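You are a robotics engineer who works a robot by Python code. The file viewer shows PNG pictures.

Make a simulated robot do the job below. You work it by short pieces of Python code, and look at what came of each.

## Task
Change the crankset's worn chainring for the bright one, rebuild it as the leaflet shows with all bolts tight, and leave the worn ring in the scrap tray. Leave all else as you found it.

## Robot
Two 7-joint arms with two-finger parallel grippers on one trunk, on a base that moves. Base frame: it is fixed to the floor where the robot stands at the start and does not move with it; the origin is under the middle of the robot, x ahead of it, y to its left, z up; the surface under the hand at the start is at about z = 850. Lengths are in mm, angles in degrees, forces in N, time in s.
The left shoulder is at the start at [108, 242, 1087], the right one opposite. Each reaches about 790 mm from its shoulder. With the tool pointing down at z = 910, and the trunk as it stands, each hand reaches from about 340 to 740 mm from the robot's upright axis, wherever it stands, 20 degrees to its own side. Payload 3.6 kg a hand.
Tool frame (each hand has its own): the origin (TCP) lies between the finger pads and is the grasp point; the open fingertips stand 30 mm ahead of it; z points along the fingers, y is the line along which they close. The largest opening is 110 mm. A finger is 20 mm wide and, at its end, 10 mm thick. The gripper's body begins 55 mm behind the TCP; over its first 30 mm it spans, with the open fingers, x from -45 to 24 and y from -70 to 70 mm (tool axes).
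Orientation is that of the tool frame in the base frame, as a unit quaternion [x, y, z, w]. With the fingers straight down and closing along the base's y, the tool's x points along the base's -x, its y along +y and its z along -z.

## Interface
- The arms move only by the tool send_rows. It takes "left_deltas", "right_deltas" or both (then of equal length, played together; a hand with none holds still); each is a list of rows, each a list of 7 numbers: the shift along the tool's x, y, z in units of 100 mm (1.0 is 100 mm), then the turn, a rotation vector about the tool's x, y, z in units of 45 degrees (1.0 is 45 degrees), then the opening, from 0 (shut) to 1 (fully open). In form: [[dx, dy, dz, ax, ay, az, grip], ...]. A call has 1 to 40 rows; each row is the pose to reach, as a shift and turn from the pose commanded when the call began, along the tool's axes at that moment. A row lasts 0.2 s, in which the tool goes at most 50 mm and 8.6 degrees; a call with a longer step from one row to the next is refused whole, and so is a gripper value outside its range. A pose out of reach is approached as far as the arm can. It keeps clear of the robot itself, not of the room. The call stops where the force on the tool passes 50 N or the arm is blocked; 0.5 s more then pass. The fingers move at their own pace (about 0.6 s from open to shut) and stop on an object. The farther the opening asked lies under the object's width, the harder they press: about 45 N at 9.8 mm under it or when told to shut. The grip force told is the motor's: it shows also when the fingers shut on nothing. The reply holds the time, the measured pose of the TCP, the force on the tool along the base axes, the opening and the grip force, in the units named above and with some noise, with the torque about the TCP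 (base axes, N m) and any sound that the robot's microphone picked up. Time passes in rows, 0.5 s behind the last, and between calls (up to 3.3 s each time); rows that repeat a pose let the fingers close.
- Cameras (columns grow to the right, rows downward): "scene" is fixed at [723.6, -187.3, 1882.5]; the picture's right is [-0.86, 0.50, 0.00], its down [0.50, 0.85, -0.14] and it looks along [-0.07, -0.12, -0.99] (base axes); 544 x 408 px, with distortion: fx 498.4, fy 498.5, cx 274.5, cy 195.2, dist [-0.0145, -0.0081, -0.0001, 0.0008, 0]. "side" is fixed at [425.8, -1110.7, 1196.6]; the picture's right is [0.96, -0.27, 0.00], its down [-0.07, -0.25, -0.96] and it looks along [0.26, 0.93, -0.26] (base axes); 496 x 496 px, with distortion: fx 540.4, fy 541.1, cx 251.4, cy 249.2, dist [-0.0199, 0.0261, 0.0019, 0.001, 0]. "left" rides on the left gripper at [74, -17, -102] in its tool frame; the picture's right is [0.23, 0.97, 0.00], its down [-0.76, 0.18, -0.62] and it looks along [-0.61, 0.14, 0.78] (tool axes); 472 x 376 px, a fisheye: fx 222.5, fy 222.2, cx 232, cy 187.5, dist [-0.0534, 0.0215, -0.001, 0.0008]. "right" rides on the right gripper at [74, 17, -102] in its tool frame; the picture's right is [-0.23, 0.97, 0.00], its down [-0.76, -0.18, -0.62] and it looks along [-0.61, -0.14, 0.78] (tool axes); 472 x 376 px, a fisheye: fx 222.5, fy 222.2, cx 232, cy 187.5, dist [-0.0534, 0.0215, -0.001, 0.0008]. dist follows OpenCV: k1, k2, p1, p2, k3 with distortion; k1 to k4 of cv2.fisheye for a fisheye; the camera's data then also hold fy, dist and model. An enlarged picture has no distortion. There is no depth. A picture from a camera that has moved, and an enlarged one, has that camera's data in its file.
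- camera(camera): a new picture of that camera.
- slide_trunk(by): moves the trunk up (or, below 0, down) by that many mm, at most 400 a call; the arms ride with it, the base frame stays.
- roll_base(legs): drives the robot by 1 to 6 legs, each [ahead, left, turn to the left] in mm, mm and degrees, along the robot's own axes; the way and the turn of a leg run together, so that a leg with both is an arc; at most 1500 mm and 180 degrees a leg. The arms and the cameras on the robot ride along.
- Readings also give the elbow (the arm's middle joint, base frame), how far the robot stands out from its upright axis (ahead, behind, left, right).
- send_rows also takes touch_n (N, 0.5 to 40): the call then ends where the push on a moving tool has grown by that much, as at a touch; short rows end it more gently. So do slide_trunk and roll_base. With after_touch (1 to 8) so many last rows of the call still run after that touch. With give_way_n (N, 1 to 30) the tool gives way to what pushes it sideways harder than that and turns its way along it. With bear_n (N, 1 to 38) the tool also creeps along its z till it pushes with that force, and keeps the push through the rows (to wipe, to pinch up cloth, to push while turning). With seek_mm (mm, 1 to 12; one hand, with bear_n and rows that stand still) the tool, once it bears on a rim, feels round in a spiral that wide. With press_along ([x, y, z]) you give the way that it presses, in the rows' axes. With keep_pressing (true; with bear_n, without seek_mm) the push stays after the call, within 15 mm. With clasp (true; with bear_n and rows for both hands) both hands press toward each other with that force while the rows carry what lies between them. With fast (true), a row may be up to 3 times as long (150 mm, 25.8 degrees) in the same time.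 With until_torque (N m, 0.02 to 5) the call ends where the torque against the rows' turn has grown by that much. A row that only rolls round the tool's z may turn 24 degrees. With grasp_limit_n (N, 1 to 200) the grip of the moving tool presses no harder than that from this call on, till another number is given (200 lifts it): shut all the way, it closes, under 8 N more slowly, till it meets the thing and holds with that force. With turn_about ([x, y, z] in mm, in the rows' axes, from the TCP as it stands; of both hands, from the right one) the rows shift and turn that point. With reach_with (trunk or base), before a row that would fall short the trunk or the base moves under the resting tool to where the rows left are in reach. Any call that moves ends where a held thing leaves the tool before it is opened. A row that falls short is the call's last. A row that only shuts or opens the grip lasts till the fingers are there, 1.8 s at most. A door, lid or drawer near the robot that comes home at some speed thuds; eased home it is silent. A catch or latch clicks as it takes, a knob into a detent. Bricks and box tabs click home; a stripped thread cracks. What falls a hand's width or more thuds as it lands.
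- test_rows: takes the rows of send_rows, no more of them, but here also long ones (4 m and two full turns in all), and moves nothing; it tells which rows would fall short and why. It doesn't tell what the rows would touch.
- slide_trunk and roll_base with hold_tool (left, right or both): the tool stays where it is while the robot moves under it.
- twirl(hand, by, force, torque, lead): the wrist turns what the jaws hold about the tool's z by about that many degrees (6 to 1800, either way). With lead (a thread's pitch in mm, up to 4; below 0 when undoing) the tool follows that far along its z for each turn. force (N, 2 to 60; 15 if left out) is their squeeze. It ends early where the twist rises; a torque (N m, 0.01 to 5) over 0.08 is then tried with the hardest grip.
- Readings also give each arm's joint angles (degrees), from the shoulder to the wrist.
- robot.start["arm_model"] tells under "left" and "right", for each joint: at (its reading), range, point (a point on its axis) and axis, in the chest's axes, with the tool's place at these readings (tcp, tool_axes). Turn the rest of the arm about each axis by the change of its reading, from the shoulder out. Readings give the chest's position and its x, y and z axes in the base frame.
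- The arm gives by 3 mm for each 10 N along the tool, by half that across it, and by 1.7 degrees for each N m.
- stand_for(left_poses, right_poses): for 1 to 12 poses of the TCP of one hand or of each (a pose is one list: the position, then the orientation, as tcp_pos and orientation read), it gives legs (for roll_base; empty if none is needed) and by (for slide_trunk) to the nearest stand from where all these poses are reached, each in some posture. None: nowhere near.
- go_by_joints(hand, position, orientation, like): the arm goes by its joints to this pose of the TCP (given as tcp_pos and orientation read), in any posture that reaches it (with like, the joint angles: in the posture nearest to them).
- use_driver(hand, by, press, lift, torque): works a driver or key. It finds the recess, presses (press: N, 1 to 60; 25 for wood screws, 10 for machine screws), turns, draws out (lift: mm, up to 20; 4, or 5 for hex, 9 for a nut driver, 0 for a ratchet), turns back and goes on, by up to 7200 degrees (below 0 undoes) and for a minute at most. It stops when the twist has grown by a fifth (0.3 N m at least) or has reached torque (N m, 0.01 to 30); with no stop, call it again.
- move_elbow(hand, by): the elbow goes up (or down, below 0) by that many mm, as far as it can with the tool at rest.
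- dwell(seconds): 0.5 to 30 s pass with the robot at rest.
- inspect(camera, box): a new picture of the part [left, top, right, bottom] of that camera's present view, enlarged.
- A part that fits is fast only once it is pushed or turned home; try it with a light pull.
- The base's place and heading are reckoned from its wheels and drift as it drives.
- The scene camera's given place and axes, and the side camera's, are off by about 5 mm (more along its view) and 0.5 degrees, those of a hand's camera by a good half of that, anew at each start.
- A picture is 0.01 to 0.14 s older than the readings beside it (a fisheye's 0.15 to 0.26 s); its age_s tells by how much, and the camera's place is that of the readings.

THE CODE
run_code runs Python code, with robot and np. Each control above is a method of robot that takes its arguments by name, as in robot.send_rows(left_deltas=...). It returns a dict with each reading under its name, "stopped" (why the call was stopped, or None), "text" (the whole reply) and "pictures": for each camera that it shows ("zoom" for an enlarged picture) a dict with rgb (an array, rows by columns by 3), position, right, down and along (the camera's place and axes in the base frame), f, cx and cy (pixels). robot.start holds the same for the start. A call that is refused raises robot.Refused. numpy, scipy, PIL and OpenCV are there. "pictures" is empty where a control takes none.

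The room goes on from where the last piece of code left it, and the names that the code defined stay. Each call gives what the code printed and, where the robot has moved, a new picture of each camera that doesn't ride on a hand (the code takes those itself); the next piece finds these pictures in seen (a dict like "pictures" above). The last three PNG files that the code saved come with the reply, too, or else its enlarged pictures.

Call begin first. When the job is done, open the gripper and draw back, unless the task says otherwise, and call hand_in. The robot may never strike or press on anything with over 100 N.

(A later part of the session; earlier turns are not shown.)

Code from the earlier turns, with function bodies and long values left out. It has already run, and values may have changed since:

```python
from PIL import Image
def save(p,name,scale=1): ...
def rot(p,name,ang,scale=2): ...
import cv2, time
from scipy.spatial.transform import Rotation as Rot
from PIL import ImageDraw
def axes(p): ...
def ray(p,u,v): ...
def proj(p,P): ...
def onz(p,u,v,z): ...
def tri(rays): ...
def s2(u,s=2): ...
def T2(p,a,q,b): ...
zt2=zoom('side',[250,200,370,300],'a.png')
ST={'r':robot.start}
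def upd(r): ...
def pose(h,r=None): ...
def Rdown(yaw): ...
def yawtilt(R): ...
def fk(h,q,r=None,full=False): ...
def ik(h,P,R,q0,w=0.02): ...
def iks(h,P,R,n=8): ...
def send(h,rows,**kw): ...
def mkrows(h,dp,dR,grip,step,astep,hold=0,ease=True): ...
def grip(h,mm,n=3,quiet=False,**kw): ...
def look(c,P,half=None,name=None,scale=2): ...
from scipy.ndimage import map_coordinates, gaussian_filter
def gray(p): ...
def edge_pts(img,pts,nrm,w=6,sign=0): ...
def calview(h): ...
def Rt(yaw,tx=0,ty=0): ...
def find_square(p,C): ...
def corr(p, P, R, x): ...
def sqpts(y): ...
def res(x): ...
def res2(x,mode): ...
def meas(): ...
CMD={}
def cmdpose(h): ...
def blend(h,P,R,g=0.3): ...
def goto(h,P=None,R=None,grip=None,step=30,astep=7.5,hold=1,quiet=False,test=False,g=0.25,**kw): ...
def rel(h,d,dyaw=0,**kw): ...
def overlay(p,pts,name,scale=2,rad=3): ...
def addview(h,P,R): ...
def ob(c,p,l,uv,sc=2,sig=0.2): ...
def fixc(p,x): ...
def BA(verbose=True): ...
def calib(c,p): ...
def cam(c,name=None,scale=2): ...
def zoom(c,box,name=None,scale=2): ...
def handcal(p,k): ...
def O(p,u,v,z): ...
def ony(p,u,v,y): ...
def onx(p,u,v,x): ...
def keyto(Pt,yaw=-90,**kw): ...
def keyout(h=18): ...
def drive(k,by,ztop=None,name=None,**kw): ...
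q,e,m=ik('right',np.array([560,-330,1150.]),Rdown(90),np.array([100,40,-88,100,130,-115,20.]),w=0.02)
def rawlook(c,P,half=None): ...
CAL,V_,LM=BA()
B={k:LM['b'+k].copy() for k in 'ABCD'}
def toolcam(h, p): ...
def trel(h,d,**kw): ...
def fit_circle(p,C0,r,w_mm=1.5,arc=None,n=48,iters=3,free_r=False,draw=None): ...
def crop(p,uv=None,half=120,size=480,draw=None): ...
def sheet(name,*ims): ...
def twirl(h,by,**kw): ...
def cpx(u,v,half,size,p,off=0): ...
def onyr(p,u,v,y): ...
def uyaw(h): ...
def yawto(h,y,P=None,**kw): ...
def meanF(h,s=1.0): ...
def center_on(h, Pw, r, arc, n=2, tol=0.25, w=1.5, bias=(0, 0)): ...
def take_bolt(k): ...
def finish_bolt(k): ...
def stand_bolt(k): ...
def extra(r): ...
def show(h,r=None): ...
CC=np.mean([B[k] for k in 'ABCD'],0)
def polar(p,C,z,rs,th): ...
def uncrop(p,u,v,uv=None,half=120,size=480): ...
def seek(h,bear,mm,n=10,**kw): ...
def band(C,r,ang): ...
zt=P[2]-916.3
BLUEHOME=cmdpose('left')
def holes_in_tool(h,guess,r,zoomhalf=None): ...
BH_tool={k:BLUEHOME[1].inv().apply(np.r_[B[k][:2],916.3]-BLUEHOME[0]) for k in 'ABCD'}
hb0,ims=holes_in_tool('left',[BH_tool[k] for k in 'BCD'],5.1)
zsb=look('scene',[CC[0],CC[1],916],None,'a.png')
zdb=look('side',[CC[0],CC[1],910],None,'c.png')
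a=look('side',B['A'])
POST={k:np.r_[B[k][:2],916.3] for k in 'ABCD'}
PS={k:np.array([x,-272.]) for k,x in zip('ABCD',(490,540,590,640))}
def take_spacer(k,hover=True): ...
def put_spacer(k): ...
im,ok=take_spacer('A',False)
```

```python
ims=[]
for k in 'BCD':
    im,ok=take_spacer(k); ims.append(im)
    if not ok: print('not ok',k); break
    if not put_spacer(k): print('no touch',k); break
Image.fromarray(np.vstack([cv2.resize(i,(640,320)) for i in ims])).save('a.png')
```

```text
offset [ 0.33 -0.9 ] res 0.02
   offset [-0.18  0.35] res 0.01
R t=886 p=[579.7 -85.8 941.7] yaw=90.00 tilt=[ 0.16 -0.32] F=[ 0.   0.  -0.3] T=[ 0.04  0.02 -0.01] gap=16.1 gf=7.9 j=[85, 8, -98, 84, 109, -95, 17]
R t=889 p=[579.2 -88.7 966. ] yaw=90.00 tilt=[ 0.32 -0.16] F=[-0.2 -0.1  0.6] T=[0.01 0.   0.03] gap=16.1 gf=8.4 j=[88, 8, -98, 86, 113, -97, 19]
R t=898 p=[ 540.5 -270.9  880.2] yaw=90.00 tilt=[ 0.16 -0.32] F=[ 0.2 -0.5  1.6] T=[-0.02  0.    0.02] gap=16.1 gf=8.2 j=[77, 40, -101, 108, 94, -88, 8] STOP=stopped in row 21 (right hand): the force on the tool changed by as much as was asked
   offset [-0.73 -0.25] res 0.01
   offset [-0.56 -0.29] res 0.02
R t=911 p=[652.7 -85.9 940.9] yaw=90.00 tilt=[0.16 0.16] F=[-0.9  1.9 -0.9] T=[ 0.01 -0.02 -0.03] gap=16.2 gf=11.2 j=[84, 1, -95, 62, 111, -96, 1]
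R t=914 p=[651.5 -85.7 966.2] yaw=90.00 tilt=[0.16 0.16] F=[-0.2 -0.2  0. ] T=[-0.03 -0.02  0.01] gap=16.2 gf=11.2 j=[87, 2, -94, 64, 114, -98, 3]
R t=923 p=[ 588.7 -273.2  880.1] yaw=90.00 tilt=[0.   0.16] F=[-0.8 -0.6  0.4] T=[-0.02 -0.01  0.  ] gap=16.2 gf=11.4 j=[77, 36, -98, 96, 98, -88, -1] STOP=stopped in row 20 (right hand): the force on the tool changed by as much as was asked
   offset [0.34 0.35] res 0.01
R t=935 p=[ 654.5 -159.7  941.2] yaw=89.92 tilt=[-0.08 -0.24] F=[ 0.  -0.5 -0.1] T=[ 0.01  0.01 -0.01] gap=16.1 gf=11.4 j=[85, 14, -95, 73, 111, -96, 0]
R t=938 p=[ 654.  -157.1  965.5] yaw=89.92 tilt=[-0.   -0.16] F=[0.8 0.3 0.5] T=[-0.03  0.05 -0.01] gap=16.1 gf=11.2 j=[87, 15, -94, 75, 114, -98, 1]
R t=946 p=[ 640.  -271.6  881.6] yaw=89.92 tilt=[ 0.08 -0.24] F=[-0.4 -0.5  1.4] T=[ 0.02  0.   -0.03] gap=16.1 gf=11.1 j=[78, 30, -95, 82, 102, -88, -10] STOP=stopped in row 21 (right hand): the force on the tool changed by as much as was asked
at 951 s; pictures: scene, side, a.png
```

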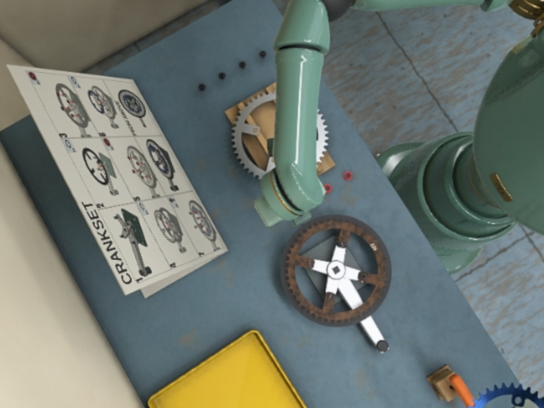

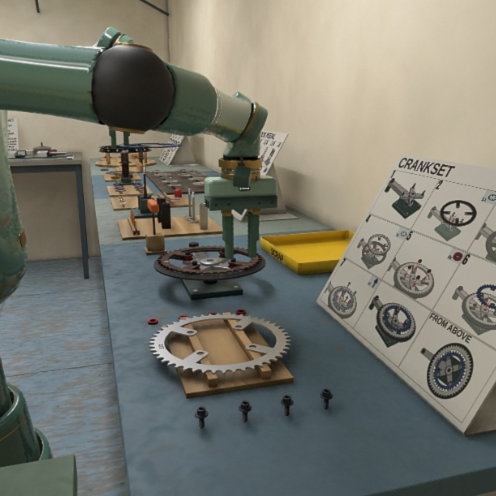

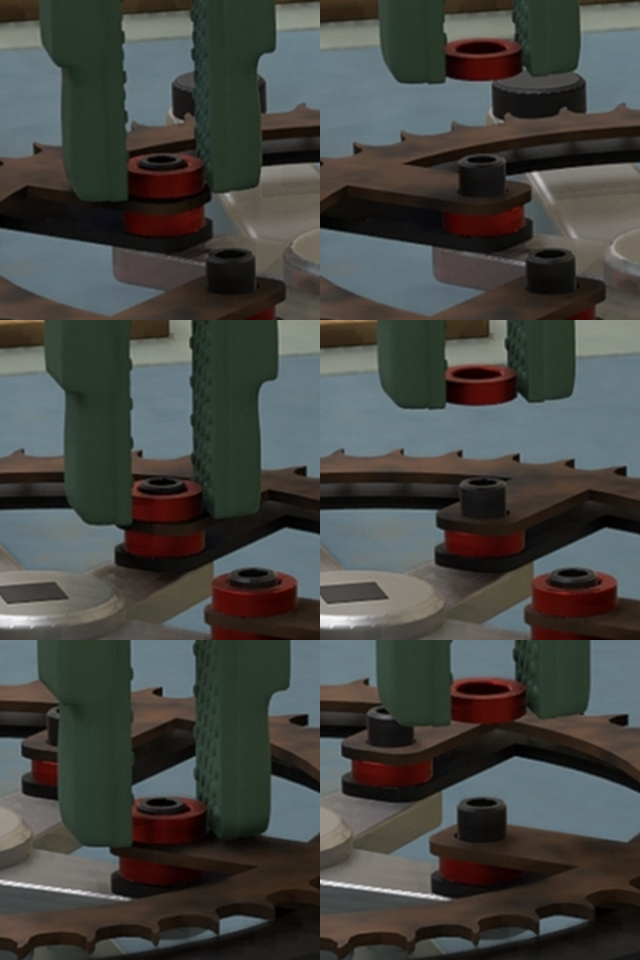

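```python
goto('right',[470,-300,1150],90,quiet=True)
zsw=look('scene',[CC[0],CC[1],909],80); NC=np.mean([LM['n'+k] for k in 'ABCD'],0)
goto('right',[440,-200,1150],90,quiet=True)
zsn=look('scene',NC,80)
th=np.radians(np.arange(150,215,0.05)); rs=np.arange(72,112,0.1)
i1=polar(zsw,CC,909.3,rs,th); i2=polar(zsn,NC,872,rs,th)
im=Image.fromarray(np.vstack([np.clip(i1*1.8,0,255),i2]).astype(np.uint8)); d=ImageDraw.Draw(im)
for a in range(150,215,5): d.line([( (a-150)*20,0),((a-150)*20,12)],fill=(0,255,0)); d.text(((a-150)*20+2,10),str(a),fill=(0,255,0))
for o in (0,400):
    for r_ in range(75,112,5): d.line([(0,o+(r_-72)*10),(15,o+(r_-72)*10)],fill=(0,255,0)); d.text((17,o+(r_-72)*10-5),str(r_),fill=(0,255,0))
im.save('a.png')
print(NC,[round(np.degrees(np.arctan2(*(LM['n'+k]-NC)[1::-1])),2) for k in 'ABCD'])
```

```text
[ 573.44 -414.52  872.  ] [np.float64(-133.55), np.float64(136.13), np.float64(46.5), np.float64(-43.64)]
at 955 s; pictures: scene, side, a.png
```

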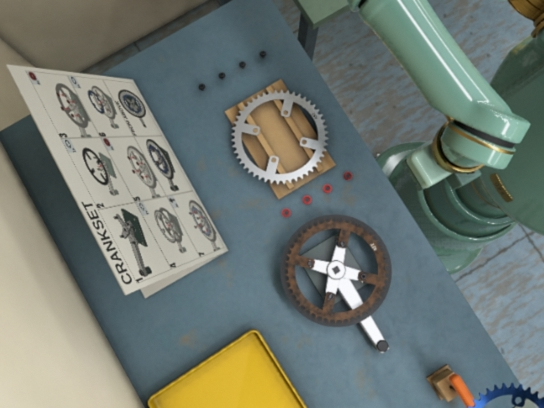

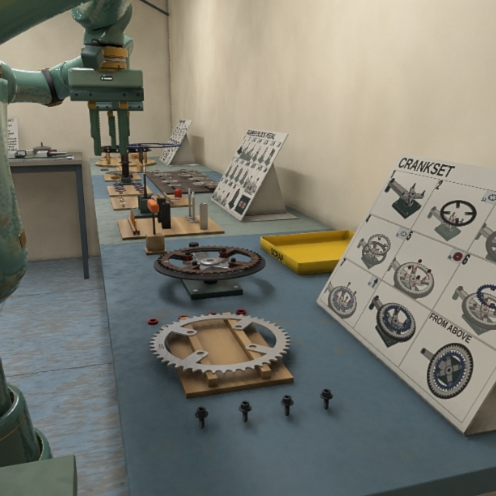

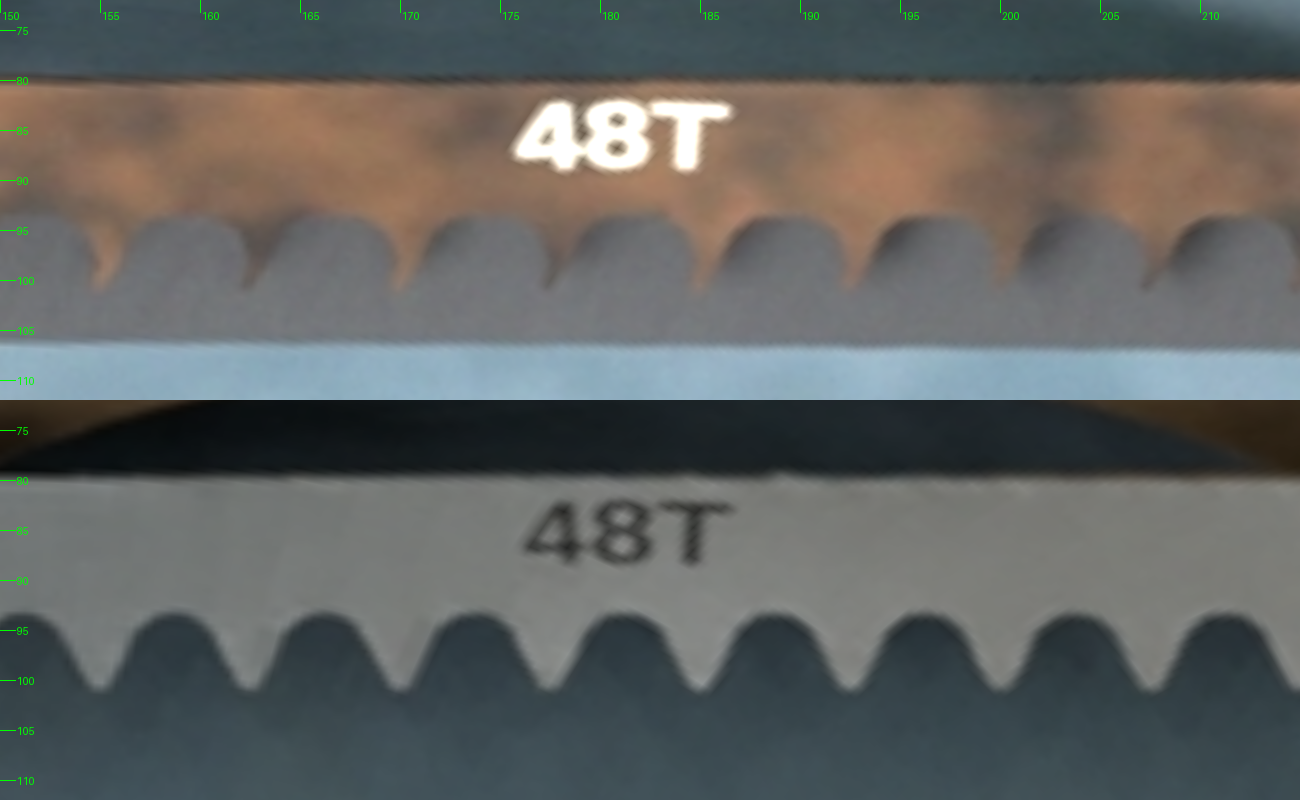

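```python
gw=band(CC,89.95,181.25); print(gw)
goto('right',[*gw,1000],91.25,grip=33/110,quiet=True)
goto('right',[*gw,960],91.25,step=12,quiet=True,hold=2)
goto('right',[*gw,945],91.25,step=6,hold=2)
def band_offset(h,C,ztop,rin=79.7,ang=181.25):
    # inner edge of the band seen from the hand camera: fit centre with known radius
    P,R=cmdpose(h); g=np.r_[band(C,rin,ang),ztop]; bt=toolcam(h,look(h,g,60)); img=gaussian_filter(bt['rgb'].astype(float),(0.8,0.8,0))
    t=np.radians(ang+np.linspace(-2,22,30)*(1 if h=='right' else -1)); W=np.c_[C[0]+rin*np.cos(t),C[1]+rin*np.sin(t),np.full(len(t),ztop)]; Wt=R.inv().apply(W-P)
    q=proj(bt,Wt); T=np.gradient(q,axis=0); N=np.c_[T[:,1],-T[:,0]]; N/=np.linalg.norm(N,axis=1)[:,None]
    e,st=edge_pts(img,q,N,10); E=np.array([onz(bt,*u,Wt[0,2]) for u in e]); Ct=R.inv().apply(np.r_[C[:2],ztop]-P)
    dr_=np.linalg.norm(E[:,:2]-Ct[:2],axis=1)-rin
    return np.median(dr_),crop(bt,half=236,draw=[q,e])
off,im=band_offset('right',CC,909.3); print('radial offset of ring vs expected',off)
a=look('side',[*gw,909]); sheet('a.png',im,crop(a,half=120))
```

```text
[ 527.12 -124.73]
R t=960 p=[ 527.1 -123.4  944.1] yaw=91.46 tilt=[ 0. -0.] F=[-0.4  0.   0.3] T=[-0.03 -0.01 -0.02] gap=33.0 gf=0.1 j=[89, 16, -103, 103, 108, -92, 25]
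radial offset of ring vs expected 0.7936858260197965
at 960 s; pictures: scene, side, a.png
```

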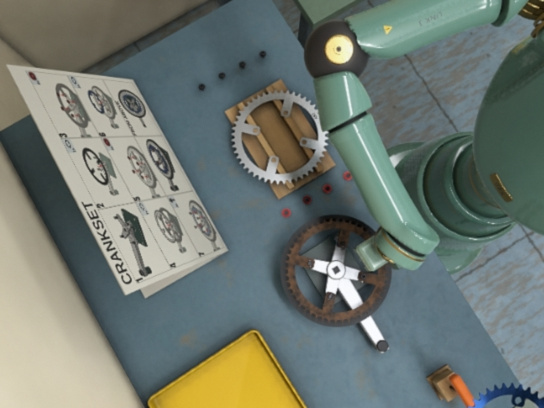

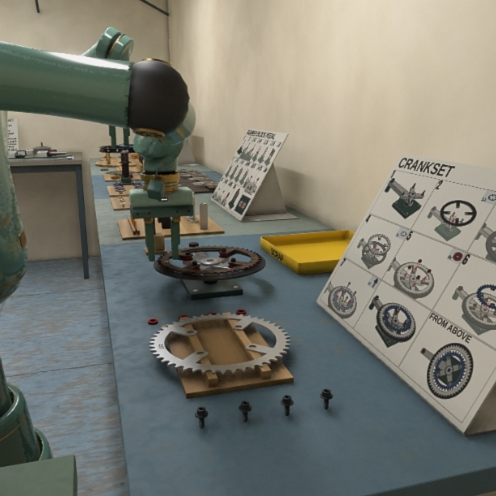

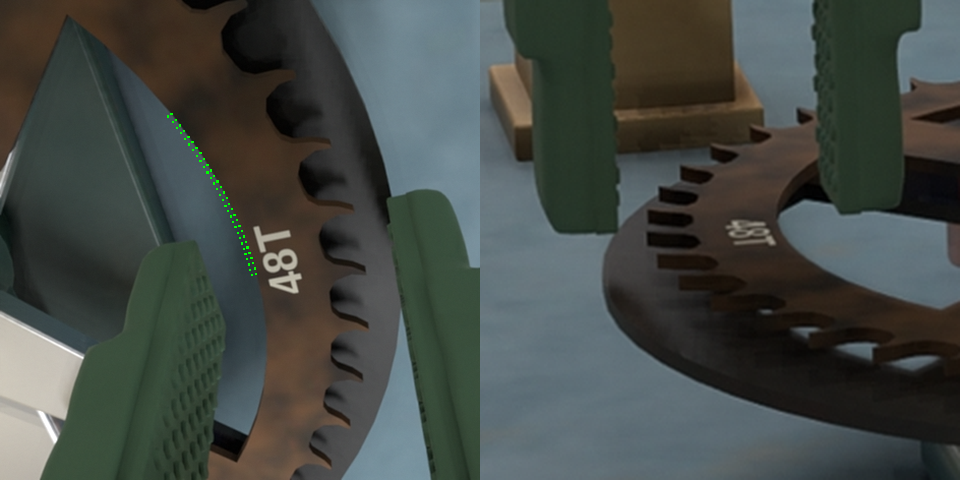

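```python
rel('right',[-0.65,0,0],quiet=True)
r=rel('right',[0,0,933.0-cmdpose('right')[0][2]],step=2,touch_n=3)
if r['stopped']: rel('right',[0,0,1],quiet=True)
grip('right',0,6,grasp_limit_n=10)
grip('right',0,4,grasp_limit_n=200)
print(meanF('right'))
WORNHOME=cmdpose('right'); print(WORNHOME[0],yawtilt(WORNHOME[1]))
REFW=dict(wide=look('right',[610,-123,909],85),side=look('side',[590,-123,909],60,'b.png'))
sheet('a.png',crop(REFW['wide'],half=236,size=700))
```

```text
R t=962 p=[ 526.  -125.   933.1] yaw=91.46 tilt=[ 0. -0.] F=[ 1.1  0.1 -0.5] T=[ 0.    0.01 -0.03] gap=33.0 gf=0.0 j=[88, 16, -103, 102, 106, -91, 24]
R t=965 p=[ 526.2 -125.2  932.8] yaw=91.38 tilt=[-0.08  0.08] F=[ 1.5 -1.8 -0.4] T=[-0.04 -0.02  0.03] gap=20.7 gf=11.6 j=[88, 16, -103, 102, 106, -91, 24]
R t=966 p=[ 527.1 -123.7  933.4] yaw=91.62 tilt=[ 0.08 -0.08] F=[ 3.  -1.8  1.2] T=[-0.01 -0.07  0.08] gap=20.4 gf=43.6 j=[88, 16, -104, 103, 106, -91, 24]
[ 2.68 -0.26  0.34]
[ 526.47 -124.4   933.  ] (np.float64(91.30216348243627), array([0., 0.]))
at 967 s; pictures: scene, side, b.png, a.png
```

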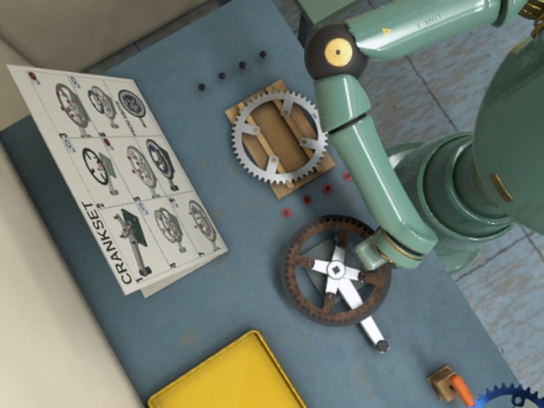

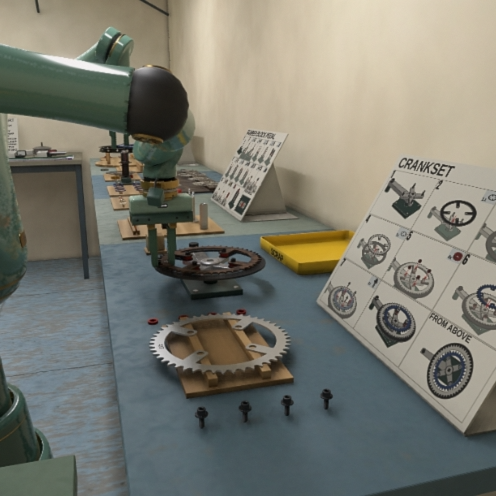

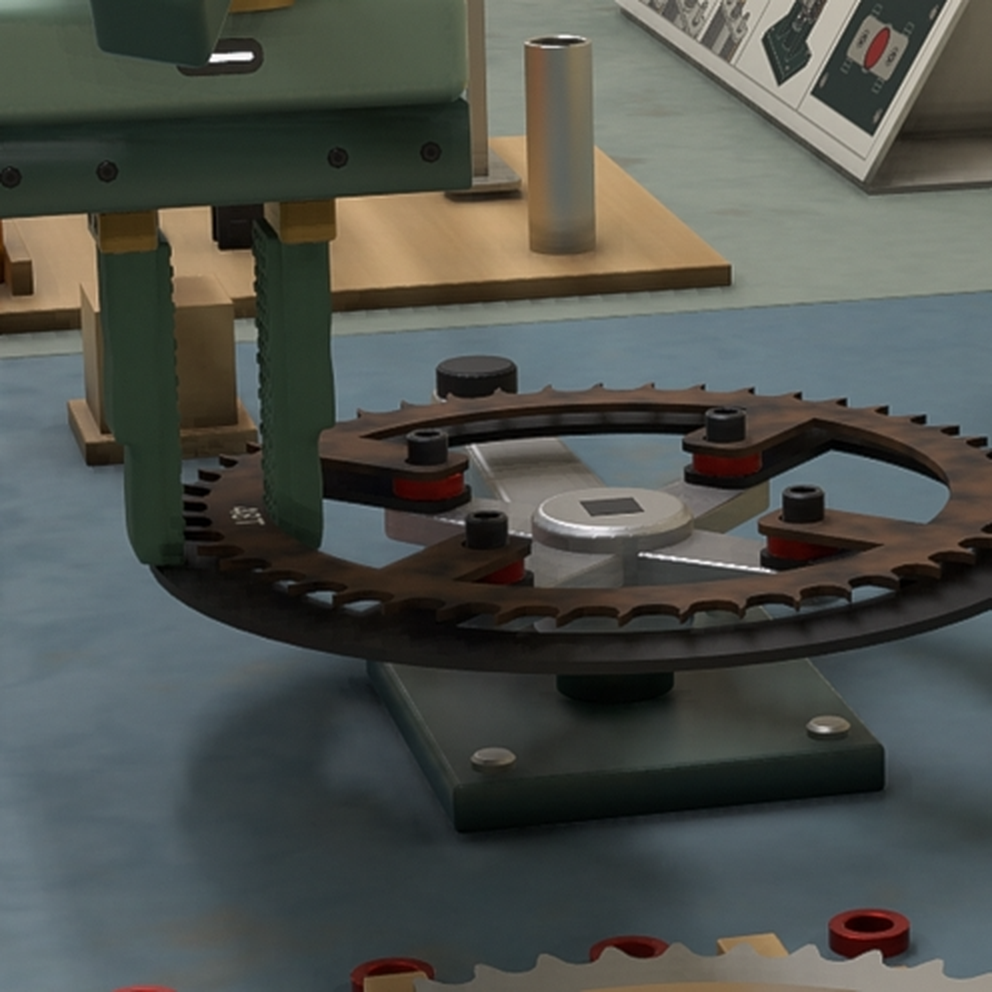

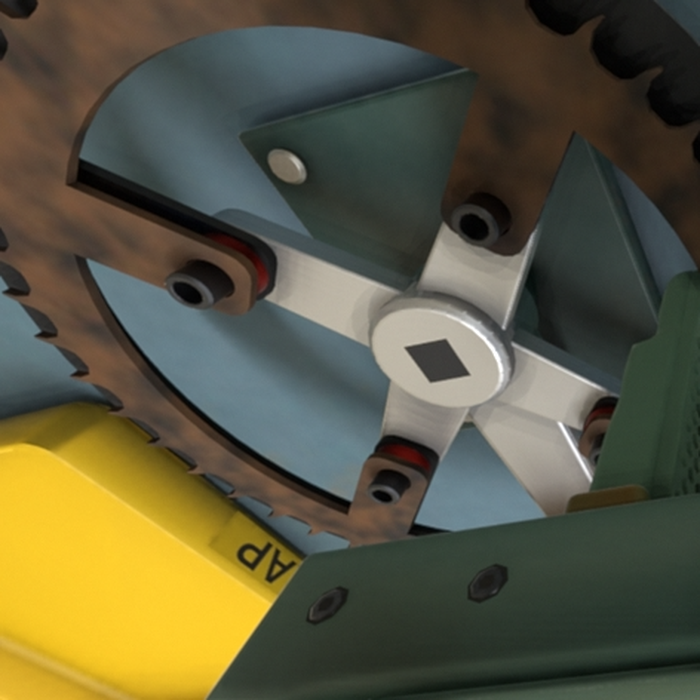

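```python
rel('right',[0.6,0,0],quiet=True); print(meanF('right'))
r=rel('right',[0,0,7],step=0.7,touch_n=8); a=look('side',[590,-123,909],60)
if not r['stopped']:
    r=rel('right',[0,0,12],step=1.2,touch_n=8); print(meanF('right'))
a2=look('side',[590,-123,909],60)
sheet('a.png',crop(a,half=248,size=750),crop(a2,half=248,size=750))
```

```text
[-0.27 -0.19 -0.22]
R t=971 p=[ 526.5 -124.6  940.8] yaw=91.46 tilt=[-0.32 -0.  ] F=[-1.5  0.6 -1. ] T=[-0.02  0.09  0.08] gap=20.4 gf=42.9 j=[87, 16, -102, 103, 107, -93, 24]
R t=974 p=[ 527.9 -125.7  953.5] yaw=91.38 tilt=[-0.16 -0.  ] F=[ 0.2  0.3 -0.4] T=[0.03 0.07 0.  ] gap=20.4 gf=43.3 j=[89, 17, -102, 103, 109, -94, 25]
[ 0.17  0.4  -0.83]
at 975 s; pictures: scene, side, a.png
```

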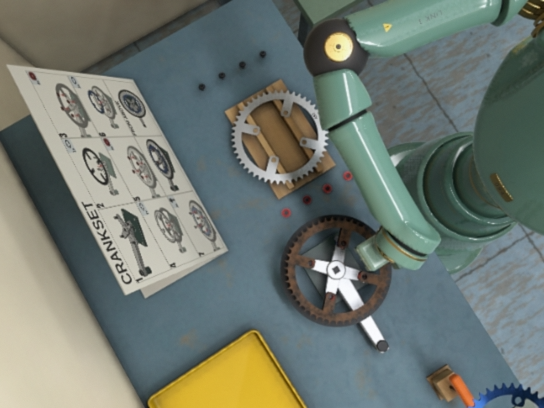

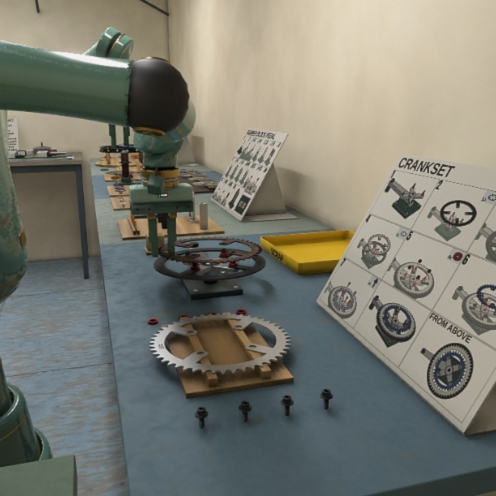

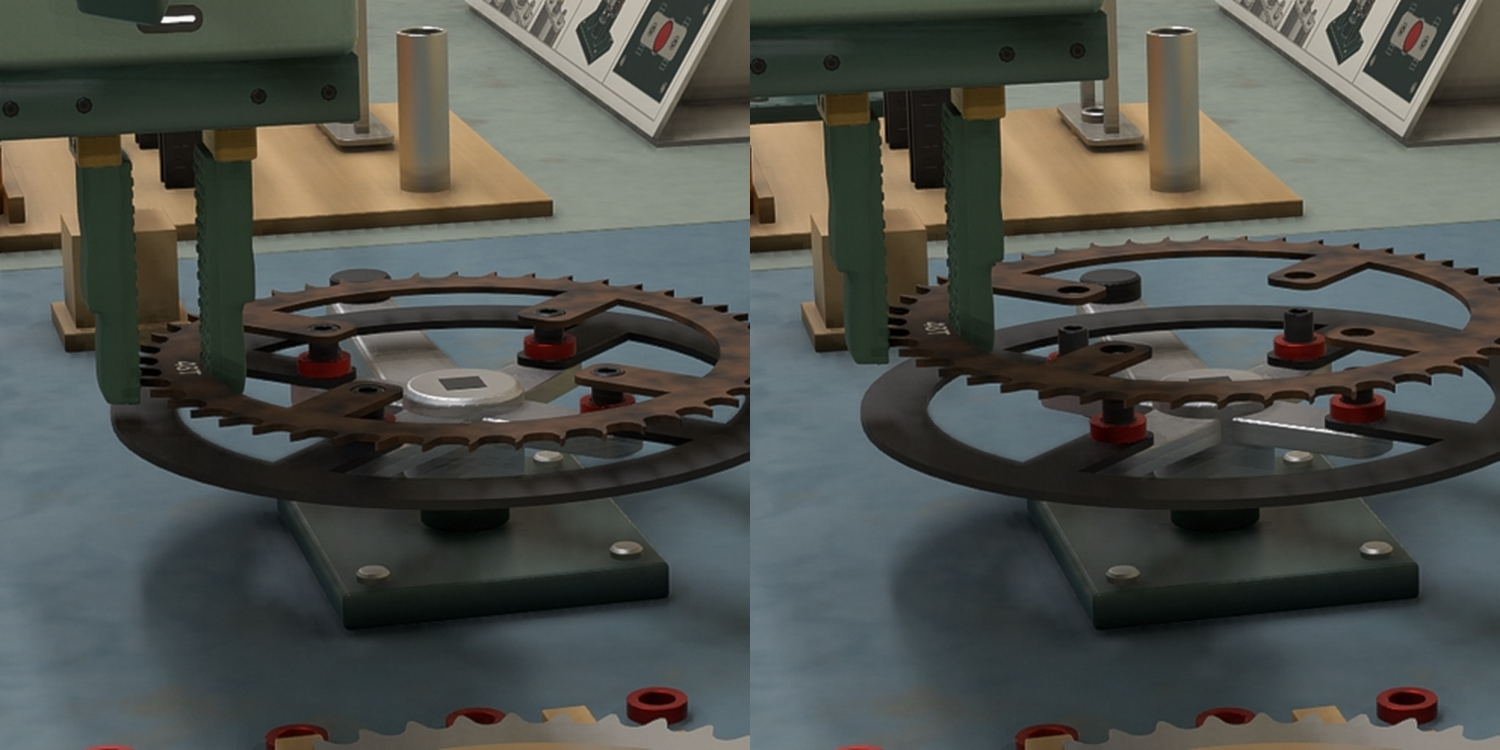

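```python
rel('right',[0,0,60],step=10,quiet=True); goto('right',[540,-170,1080],91.25,step=15)
ZT,ZT2=fixc(zt,CAL['scene']),fixc(zt2,CAL['side'])
c0,e=T2(ZT,(680,381),ZT2,(412,603)); print('near-right rim',c0,e)
print('near-left',O(ZT2,94,386,c0[2]),'far-left',O(ZT2,808,331,c0[2]),'far-right',O(ZT,100,768,c0[2]))
print('edges',O(ZT,965,815,c0[2]),O(ZT,730,440,c0[2]),O(ZT,600,417,c0[2]),O(ZT,200,692,c0[2]),'left edge',O(ZT2,200,377,c0[2]),O(ZT2,700,337,c0[2]))
def fake(x,y,hd):
    r=dict(ST['r']); bx,by,bh=r['robot x, y, heading']; Rz=Rot.from_euler('z',hd-bh,degrees=True)
    r['chest position']=Rz.apply(np.array(r['chest position'])-[bx,by,0])+[x,y,0]; r['chest axes']=Rz.apply(np.array(r['chest axes'])); return r
keep=ST['r']; print(keep['robot x, y, heading'],keep['stands out'],keep['chest position'])
for st in [(140,40,30),(130,80,30),(130,30,38)]:
    ST['r']=keep; ST['r']=fake(*st)
    for P in ([845,15,885],[845,15,1000]):
        q,e,m=ik('right',np.array(P,float),Rdown(91),np.array(keep['right_joint angles'])); print(st,P,np.round(q),round(e,1),round(m),np.round(fk('right',q,full=True)[2][3]))
ST['r']=keep
```

```text
R t=978 p=[ 542.2 -170.7 1079.9] yaw=91.38 tilt=[-0.16 -0.  ] F=[ 0.6  0.7 -0.5] T=[0.03 0.06 0.04] gap=20.4 gf=42.7 j=[105, 26, -97, 109, 129, -102, 23]
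Traceback (most recent call last):
  File "code59", line 3, in <module>
    ZT,ZT2=fixc(zt,CAL['scene']),fixc(zt2,CAL['side'])
           ~~~~^^^^^^^^^^^^^^^^^
  File "code20", line 33, in fixc
    q=dict(p); A=Rot.from_rotvec(np.radians(x[3:6])).as_matrix()@axes(p); q['position']=np.array(p['position'])+x[:3]; q['right'],q['down'],q['along']=A.T; return q
TypeError: 'numpy.float64' object is not iterable
at 978 s; pictures: scene, side
```

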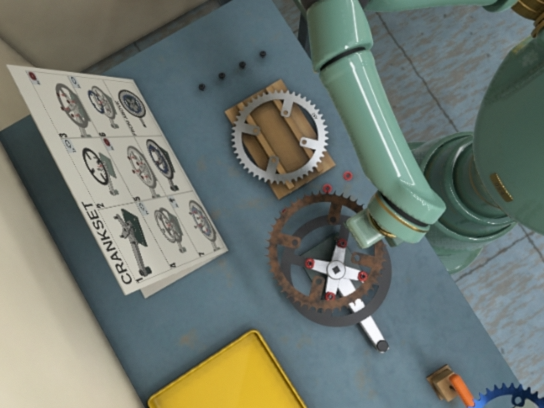

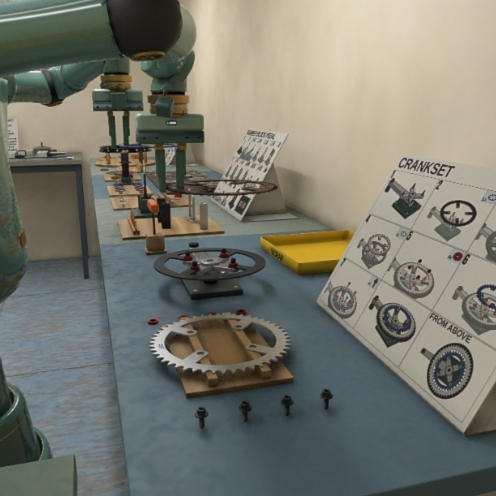

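```python
ZT,ZT2=zoom('scene',[130,290,330,408]),fixc(zt2,CAL['side'])
c0,e=T2(ZT,(680,381),ZT2,(412,603)); print('near-right rim',c0,e)
print('near-left',O(ZT2,94,386,c0[2]),'far-left',O(ZT2,808,331,c0[2]),'far-right',O(ZT,100,768,c0[2]))
print('edges',O(ZT,965,815,c0[2]),O(ZT,730,440,c0[2]),O(ZT,600,417,c0[2]),O(ZT,200,692,c0[2]),'left edge',O(ZT2,200,377,c0[2]),O(ZT2,700,337,c0[2]))
def fake(x,y,hd):
    r=dict(ST['r']); bx,by,bh=r['robot x, y, heading']; Rz=Rot.from_euler('z',hd-bh,degrees=True)
    r['chest position']=Rz.apply(np.array(r['chest position'])-[bx,by,0])+[x,y,0]; r['chest axes']=Rz.apply(np.array(r['chest axes'])); return r
keep=ST['r']; print(keep['robot x, y, heading'],keep['stands out'],keep['chest position'])
try:
  for st in [(140,40,30),(130,80,30),(130,30,38)]:
    ST['r']=keep; ST['r']=fake(*st)
    for P in ([845,15,885],[845,15,1000]):
        q,e,m=ik('right',np.array(P,float),Rdown(91),np.array(keep['right_joint angles'])); print(st,P,np.round(q),round(e,1),round(m),np.round(fk('right',q,full=True)[2][3]))
finally: ST['r']=keep
cam('right','a.png'); cam('left','b.png')
```

```text
near-right rim [ 811.2 -101.3  878.6] [0.3 0.3]
near-left [800.54 145.72 878.6 ] far-left [1041.06  156.41  878.6 ] far-right [1054.89  -88.4   878.6 ]
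edges [798.23  78.19 878.6 ] [806.15 -74.47 878.6 ] [ 842.65 -104.84  878.6 ] [1012.11  -93.38  878.6 ] left edge [835.04 148.29 878.6 ] [1004.41  157.77  878.6 ]
[127.1, -98.5, 0.1] [468.0, 309.0, 599.0, 410.0] [167.0, -102.0, 1248.9]
(140, 40, 30) [845, 15, 885] [ 74.  33. -78.  42. 105. -91. -25.] 0.0 40 [ 611. -139. 1150.]
(140, 40, 30) [845, 15, 1000] [  89.   40.  -88.   56.  119. -103.  -13.] 0.0 45 [ 624. -170. 1217.]
(130, 80, 30) [845, 15, 885] [ 72.  37. -75.  43. 104. -91. -29.] 0.0 41 [ 600. -121. 1148.]
(130, 80, 30) [845, 15, 1000] [  85.   44.  -81.   56.  116. -106.  -16.] 0.0 48 [ 610. -153. 1208.]
(130, 30, 38) [845, 15, 885] [ 65.  45. -64.  53. 100. -95. -20.] 0.0 51 [ 619. -155. 1136.]
(130, 30, 38) [845, 15, 1000] [  86.   53.  -84.   64.  118. -104.  -10.] 0.0 46 [ 634. -182. 1214.]
at 978 s; pictures: a.png, b.png
```

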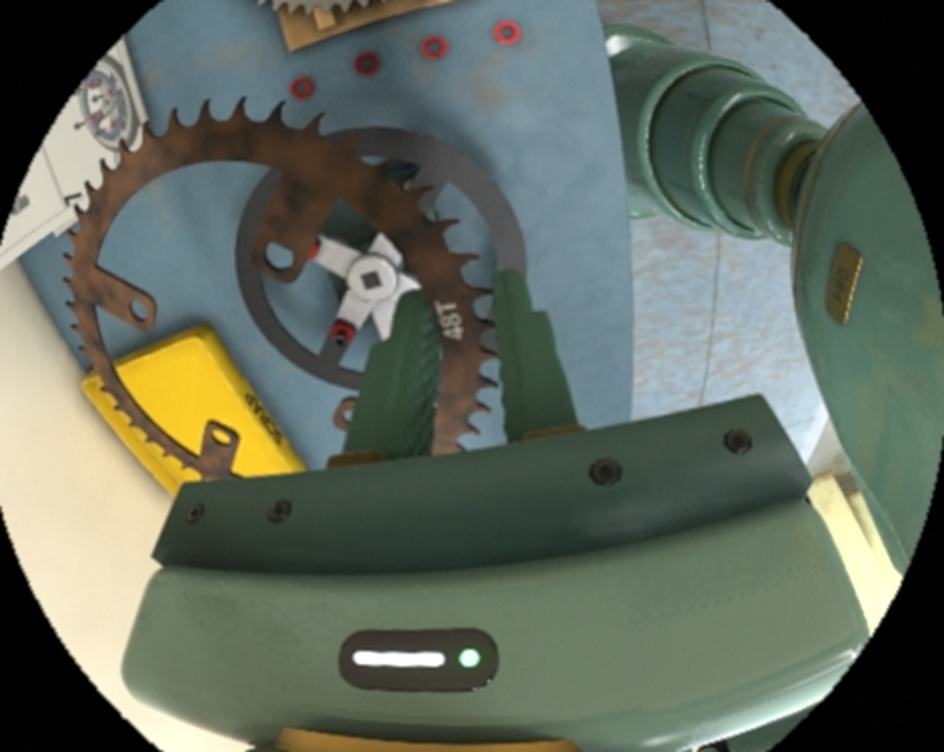

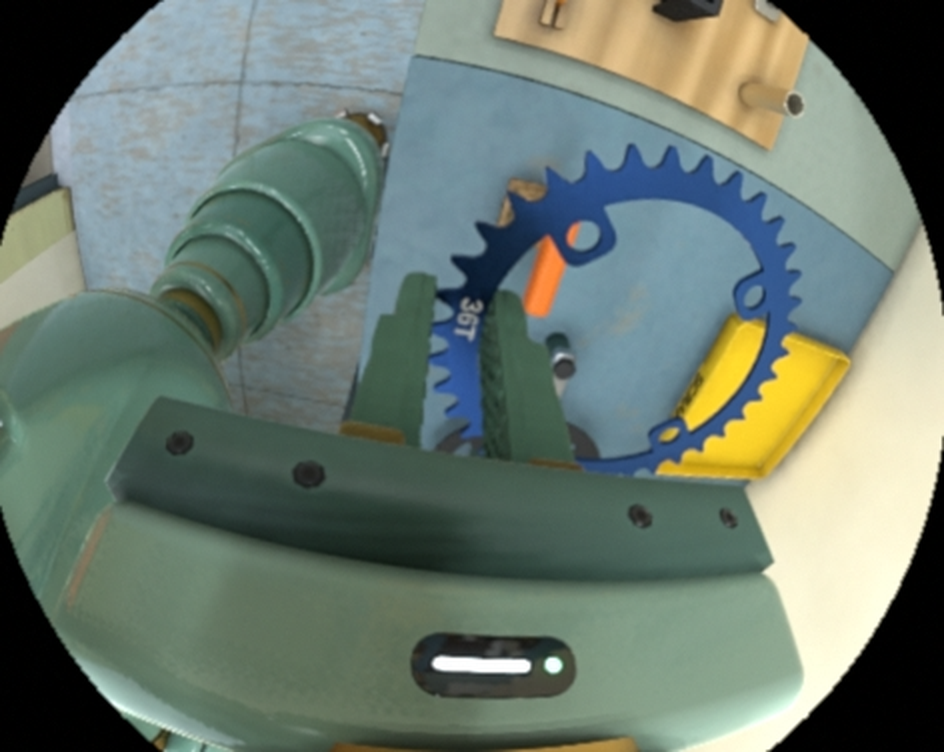

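```python
BASE0=np.array(ST['r']['robot x, y, heading'])
def roll(legs,**kw):
    r=upd(robot.roll_base(legs=legs,**kw)); extra(r); CMD['left']=pose('left'); CMD['right']=pose('right'); show('left'); show('right'); print(r['robot x, y, heading'],r['stands out']); return r
roll([[0,138,0],[0,0,34]])
```

```text
L t=981 p=[ 256.7  472.8 1129.9] yaw=-56.56 tilt=[ 0.15 -0.21] F=[-1.   0.8 -0.7] T=[ 0.   -0.03  0.  ] gap=16.7 gf=44.6 j=[88, 72, -65, 131, 148, -132, 19]
R t=981 p=[ 513.1  194.8 1080.7] yaw=123.90 tilt=[-0.26 -0.25] F=[-0.9  0.4 -0.3] T=[-0.04  0.05 -0.02] gap=20.4 gf=42.9 j=[105, 26, -97, 109, 130, -102, 23]
[128.3, 34.4, 32.4] [467.0, 290.0, 600.0, 409.0]
at 981 s; pictures: scene, side
```

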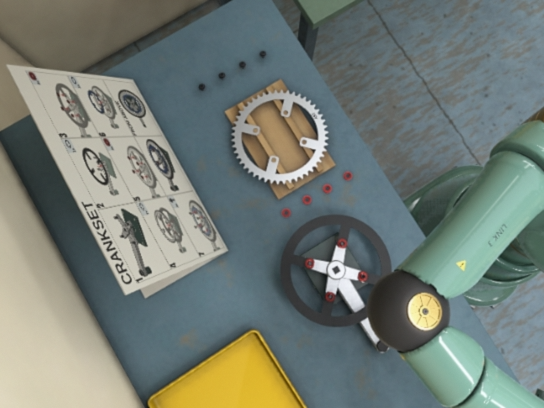

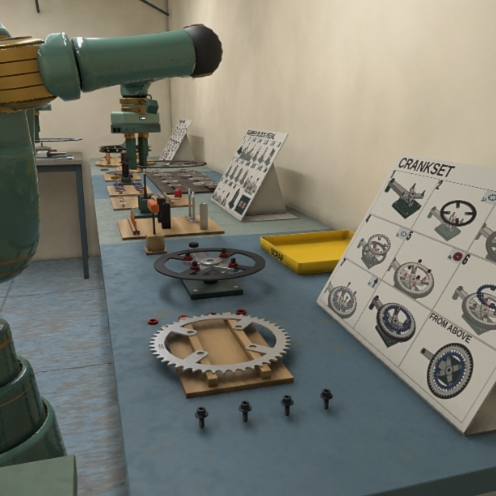

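```python
TC=np.array([927,27.]); gt=band(TC,90,222); print(gt)
print(goto('right',[*gt,885],132,test=True))
goto('right',[720,60,1040],128,step=20,quiet=True)
goto('right',[*gt,990],132,step=15,quiet=True)
goto('right',[*gt,925],132,step=10)
a=zoom('side',[245,195,365,315],'a.png',1.5); b=cam('right','b.png'); c=zoom('scene',[130,290,330,408],'c.png',1.5)
```

```text
[860.12 -33.22]
every row is in reach
R t=990 p=[860.3 -35.2 925.2] yaw=132.20 tilt=[ 0.12 -0.3 ] F=[ 0.3  0.5 -1.1] T=[-0.06  0.07 -0.03] gap=20.4 gf=42.9 j=[78, 42, -82, 44, 112, -94, -70]
at 990 s; pictures: scene, side, a.png, b.png, c.png
```

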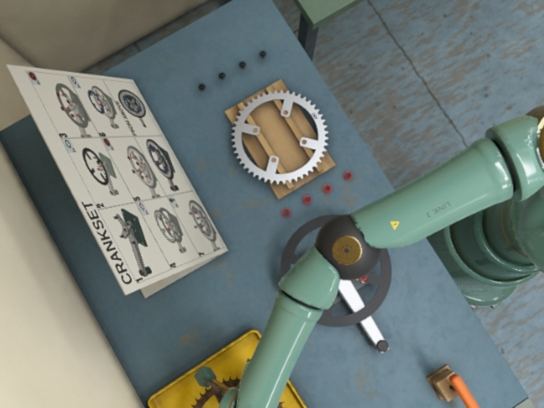

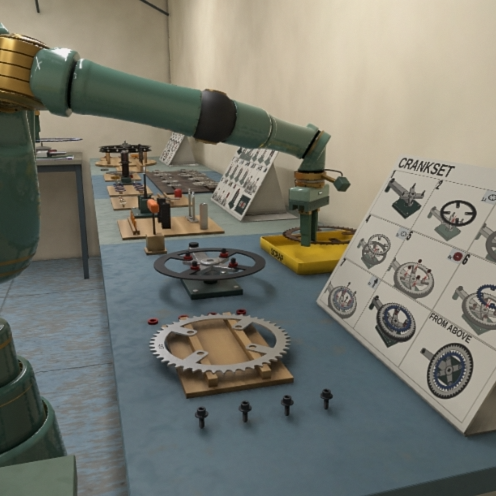

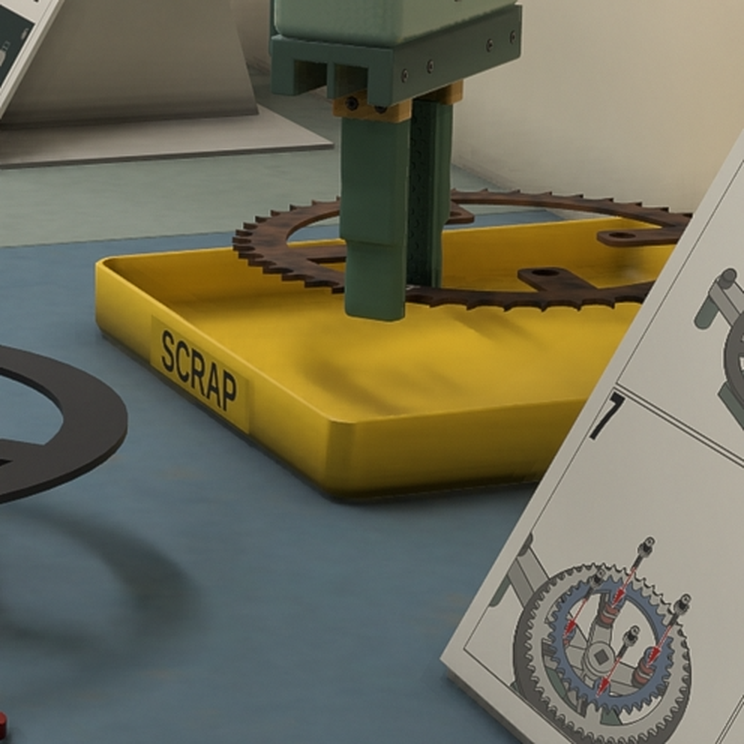

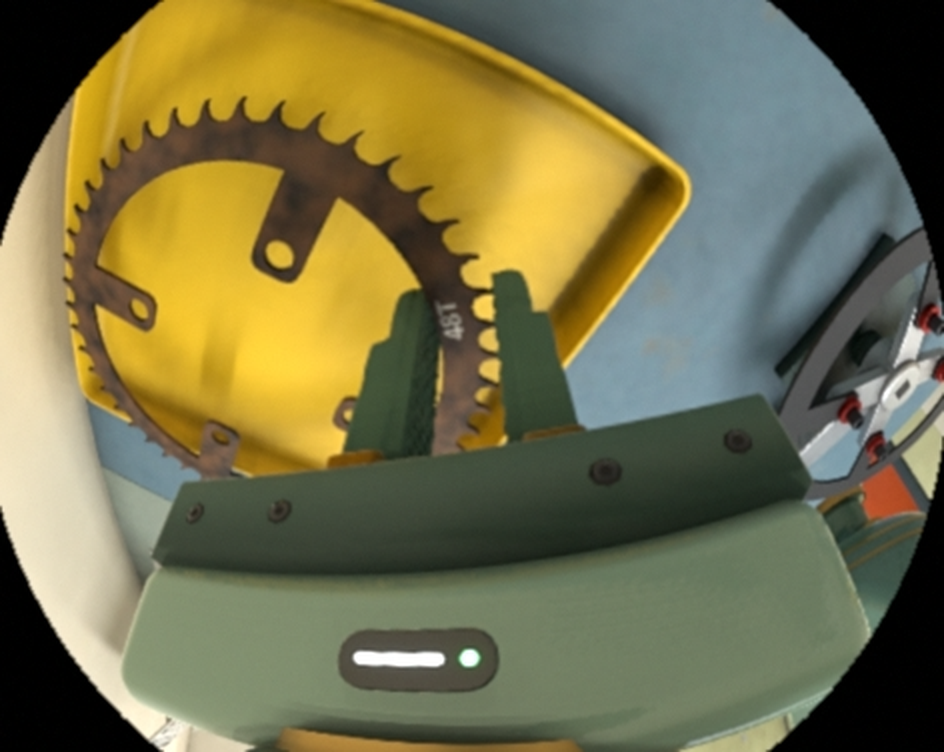

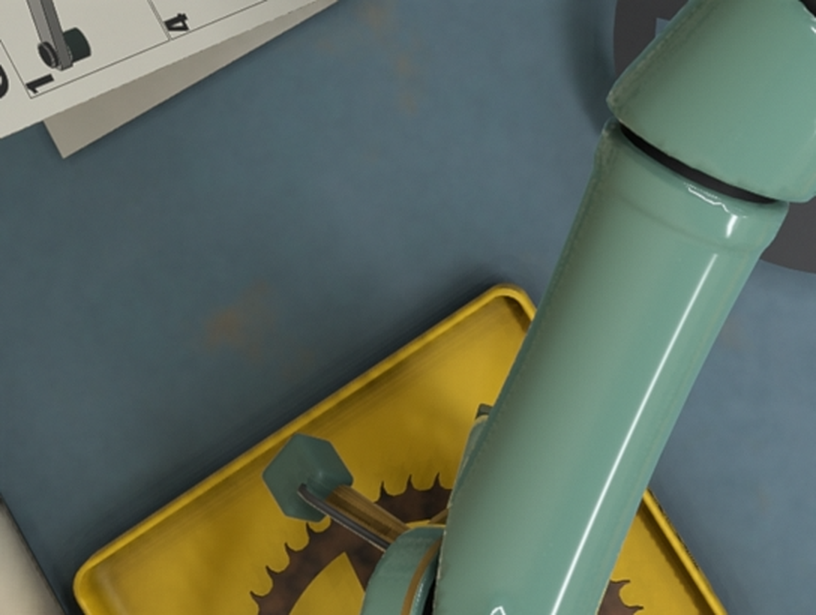

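```python
pts=[O(b,u,v,878.6) for u,v in [(686,185),(560,85),(470,40),(620,293),(575,352),(88,395),(72,150),(70,250),(240,472)]]
print(np.array(pts))
P,R=cmdpose('right'); print('ring centre',P+R.apply([0,-90,24]))
```

```text
[[ 812.99 -112.31  878.6 ]
 [ 870.82 -114.23  878.6 ]
 [ 902.7  -112.7   878.6 ]
 [ 807.23  -61.88  878.6 ]
 [ 806.08  -29.94  878.6 ]
 [1037.56  131.61  878.6 ]
 [1047.62  -22.49  878.6 ]
 [1044.09   28.7   878.6 ]
 [ 920.9   132.59  878.6 ]]
ring centre [927.    26.53 901.  ]
at 990 s; pictures: none, as the robot has not moved
```

```python
rel('right',[-1,-13,0],quiet=True)
r=rel('right',[0,0,-33],step=3,touch_n=2.5)
if not r['stopped']: r=rel('right',[0,0,-16],step=0.8,touch_n=2.5,hold=0)
b=cam('right','b.png',1.5); a=zoom('side',[245,195,365,315],'a.png',1.5)
```

```text
R t=994 p=[859.4 -47.4 893. ] yaw=132.20 tilt=[ 0.16 -0.2 ] F=[ 0.5  0.2 -0.6] T=[-0.04  0.01 -0.01] gap=20.4 gf=43.3 j=[75, 41, -81, 41, 110, -89, -74]
R t=997 p=[861.  -46.8 884.5] yaw=132.20 tilt=[ 0.16 -0.2 ] F=[-0.8  0.3  0. ] T=[-0.06  0.02 -0.02] gap=20.4 gf=43.2 j=[74, 40, -81, 38, 109, -88, -76] STOP=stopped in row 14 (right hand): the force on the tool changed by as much as was asked
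at 997 s; pictures: scene, side, b.png, a.png
```

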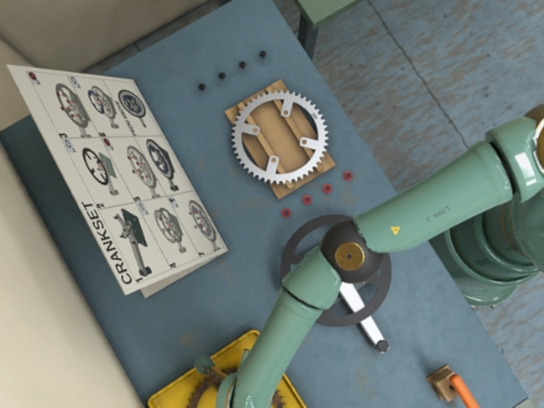

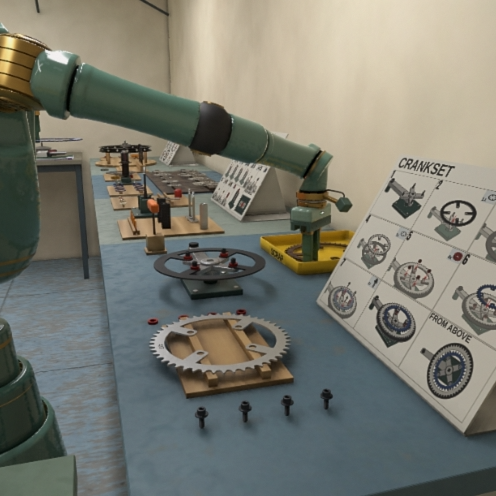

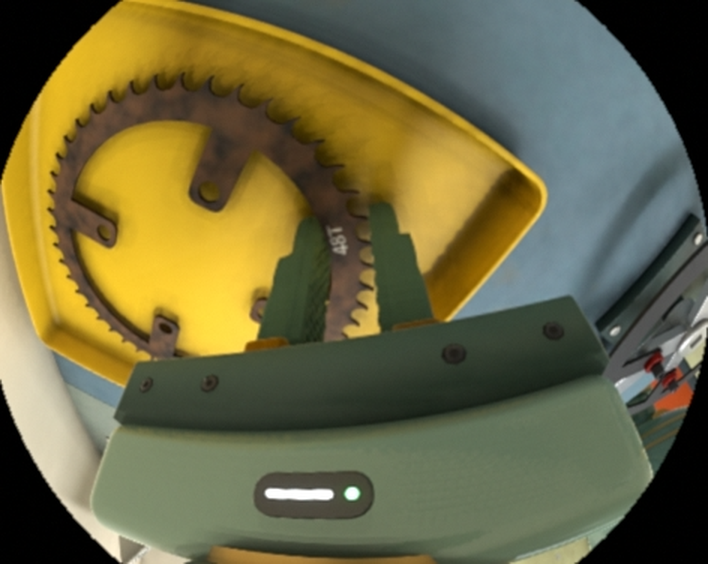

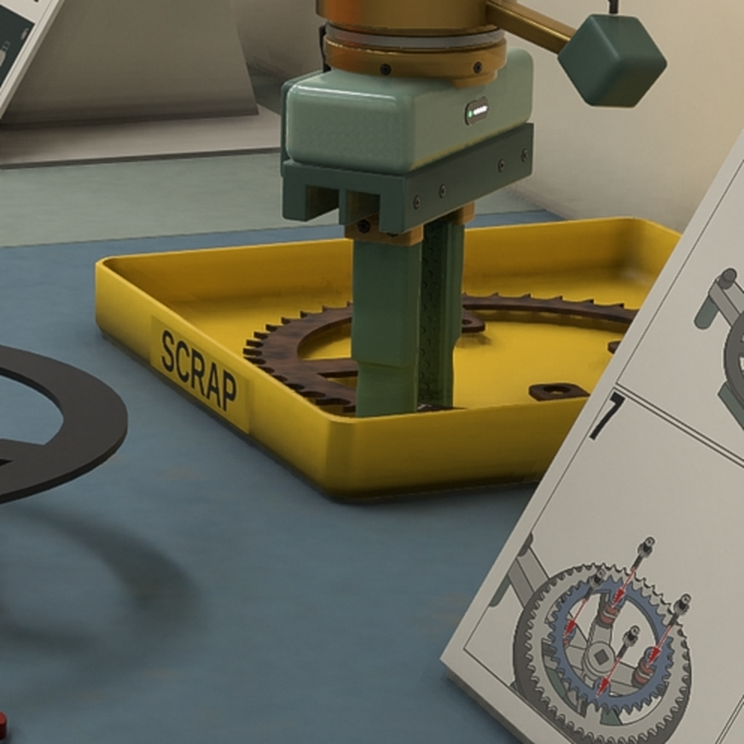

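```python
r=rel('right',[0,0,-5],step=0.5,touch_n=3,hold=0)
if r['stopped']:
    rel('right',[0,0,0.6],quiet=True)
    grip('right',32,5)
    rel('right',[0,0,20],step=5,quiet=True); rel('right',[0,0,90],quiet=True)
b=cam('right','b.png',1.5); a=zoom('side',[245,195,365,315],'a.png',1.5)
```

```text
R t=999 p=[860.  -46.9 884.4] yaw=132.20 tilt=[ 0.16 -0.2 ] F=[-0.7 -0.5 -0.3] T=[-0.06  0.03 -0.03] gap=20.4 gf=43.0 j=[74, 40, -81, 38, 109, -88, -76] STOP=stopped in row 4 (right hand): the force on the tool changed by as much as was asked
R t=1001 p=[862.  -45.3 883.7] yaw=132.20 tilt=[ 0.12 -0.3 ] F=[-0.2  0.1  0.6] T=[-0.05  0.    0.01] gap=32.1 gf=0.1 j=[74, 39, -80, 37, 109, -88, -76]
at 1004 s; pictures: scene, side, b.png, a.png
```

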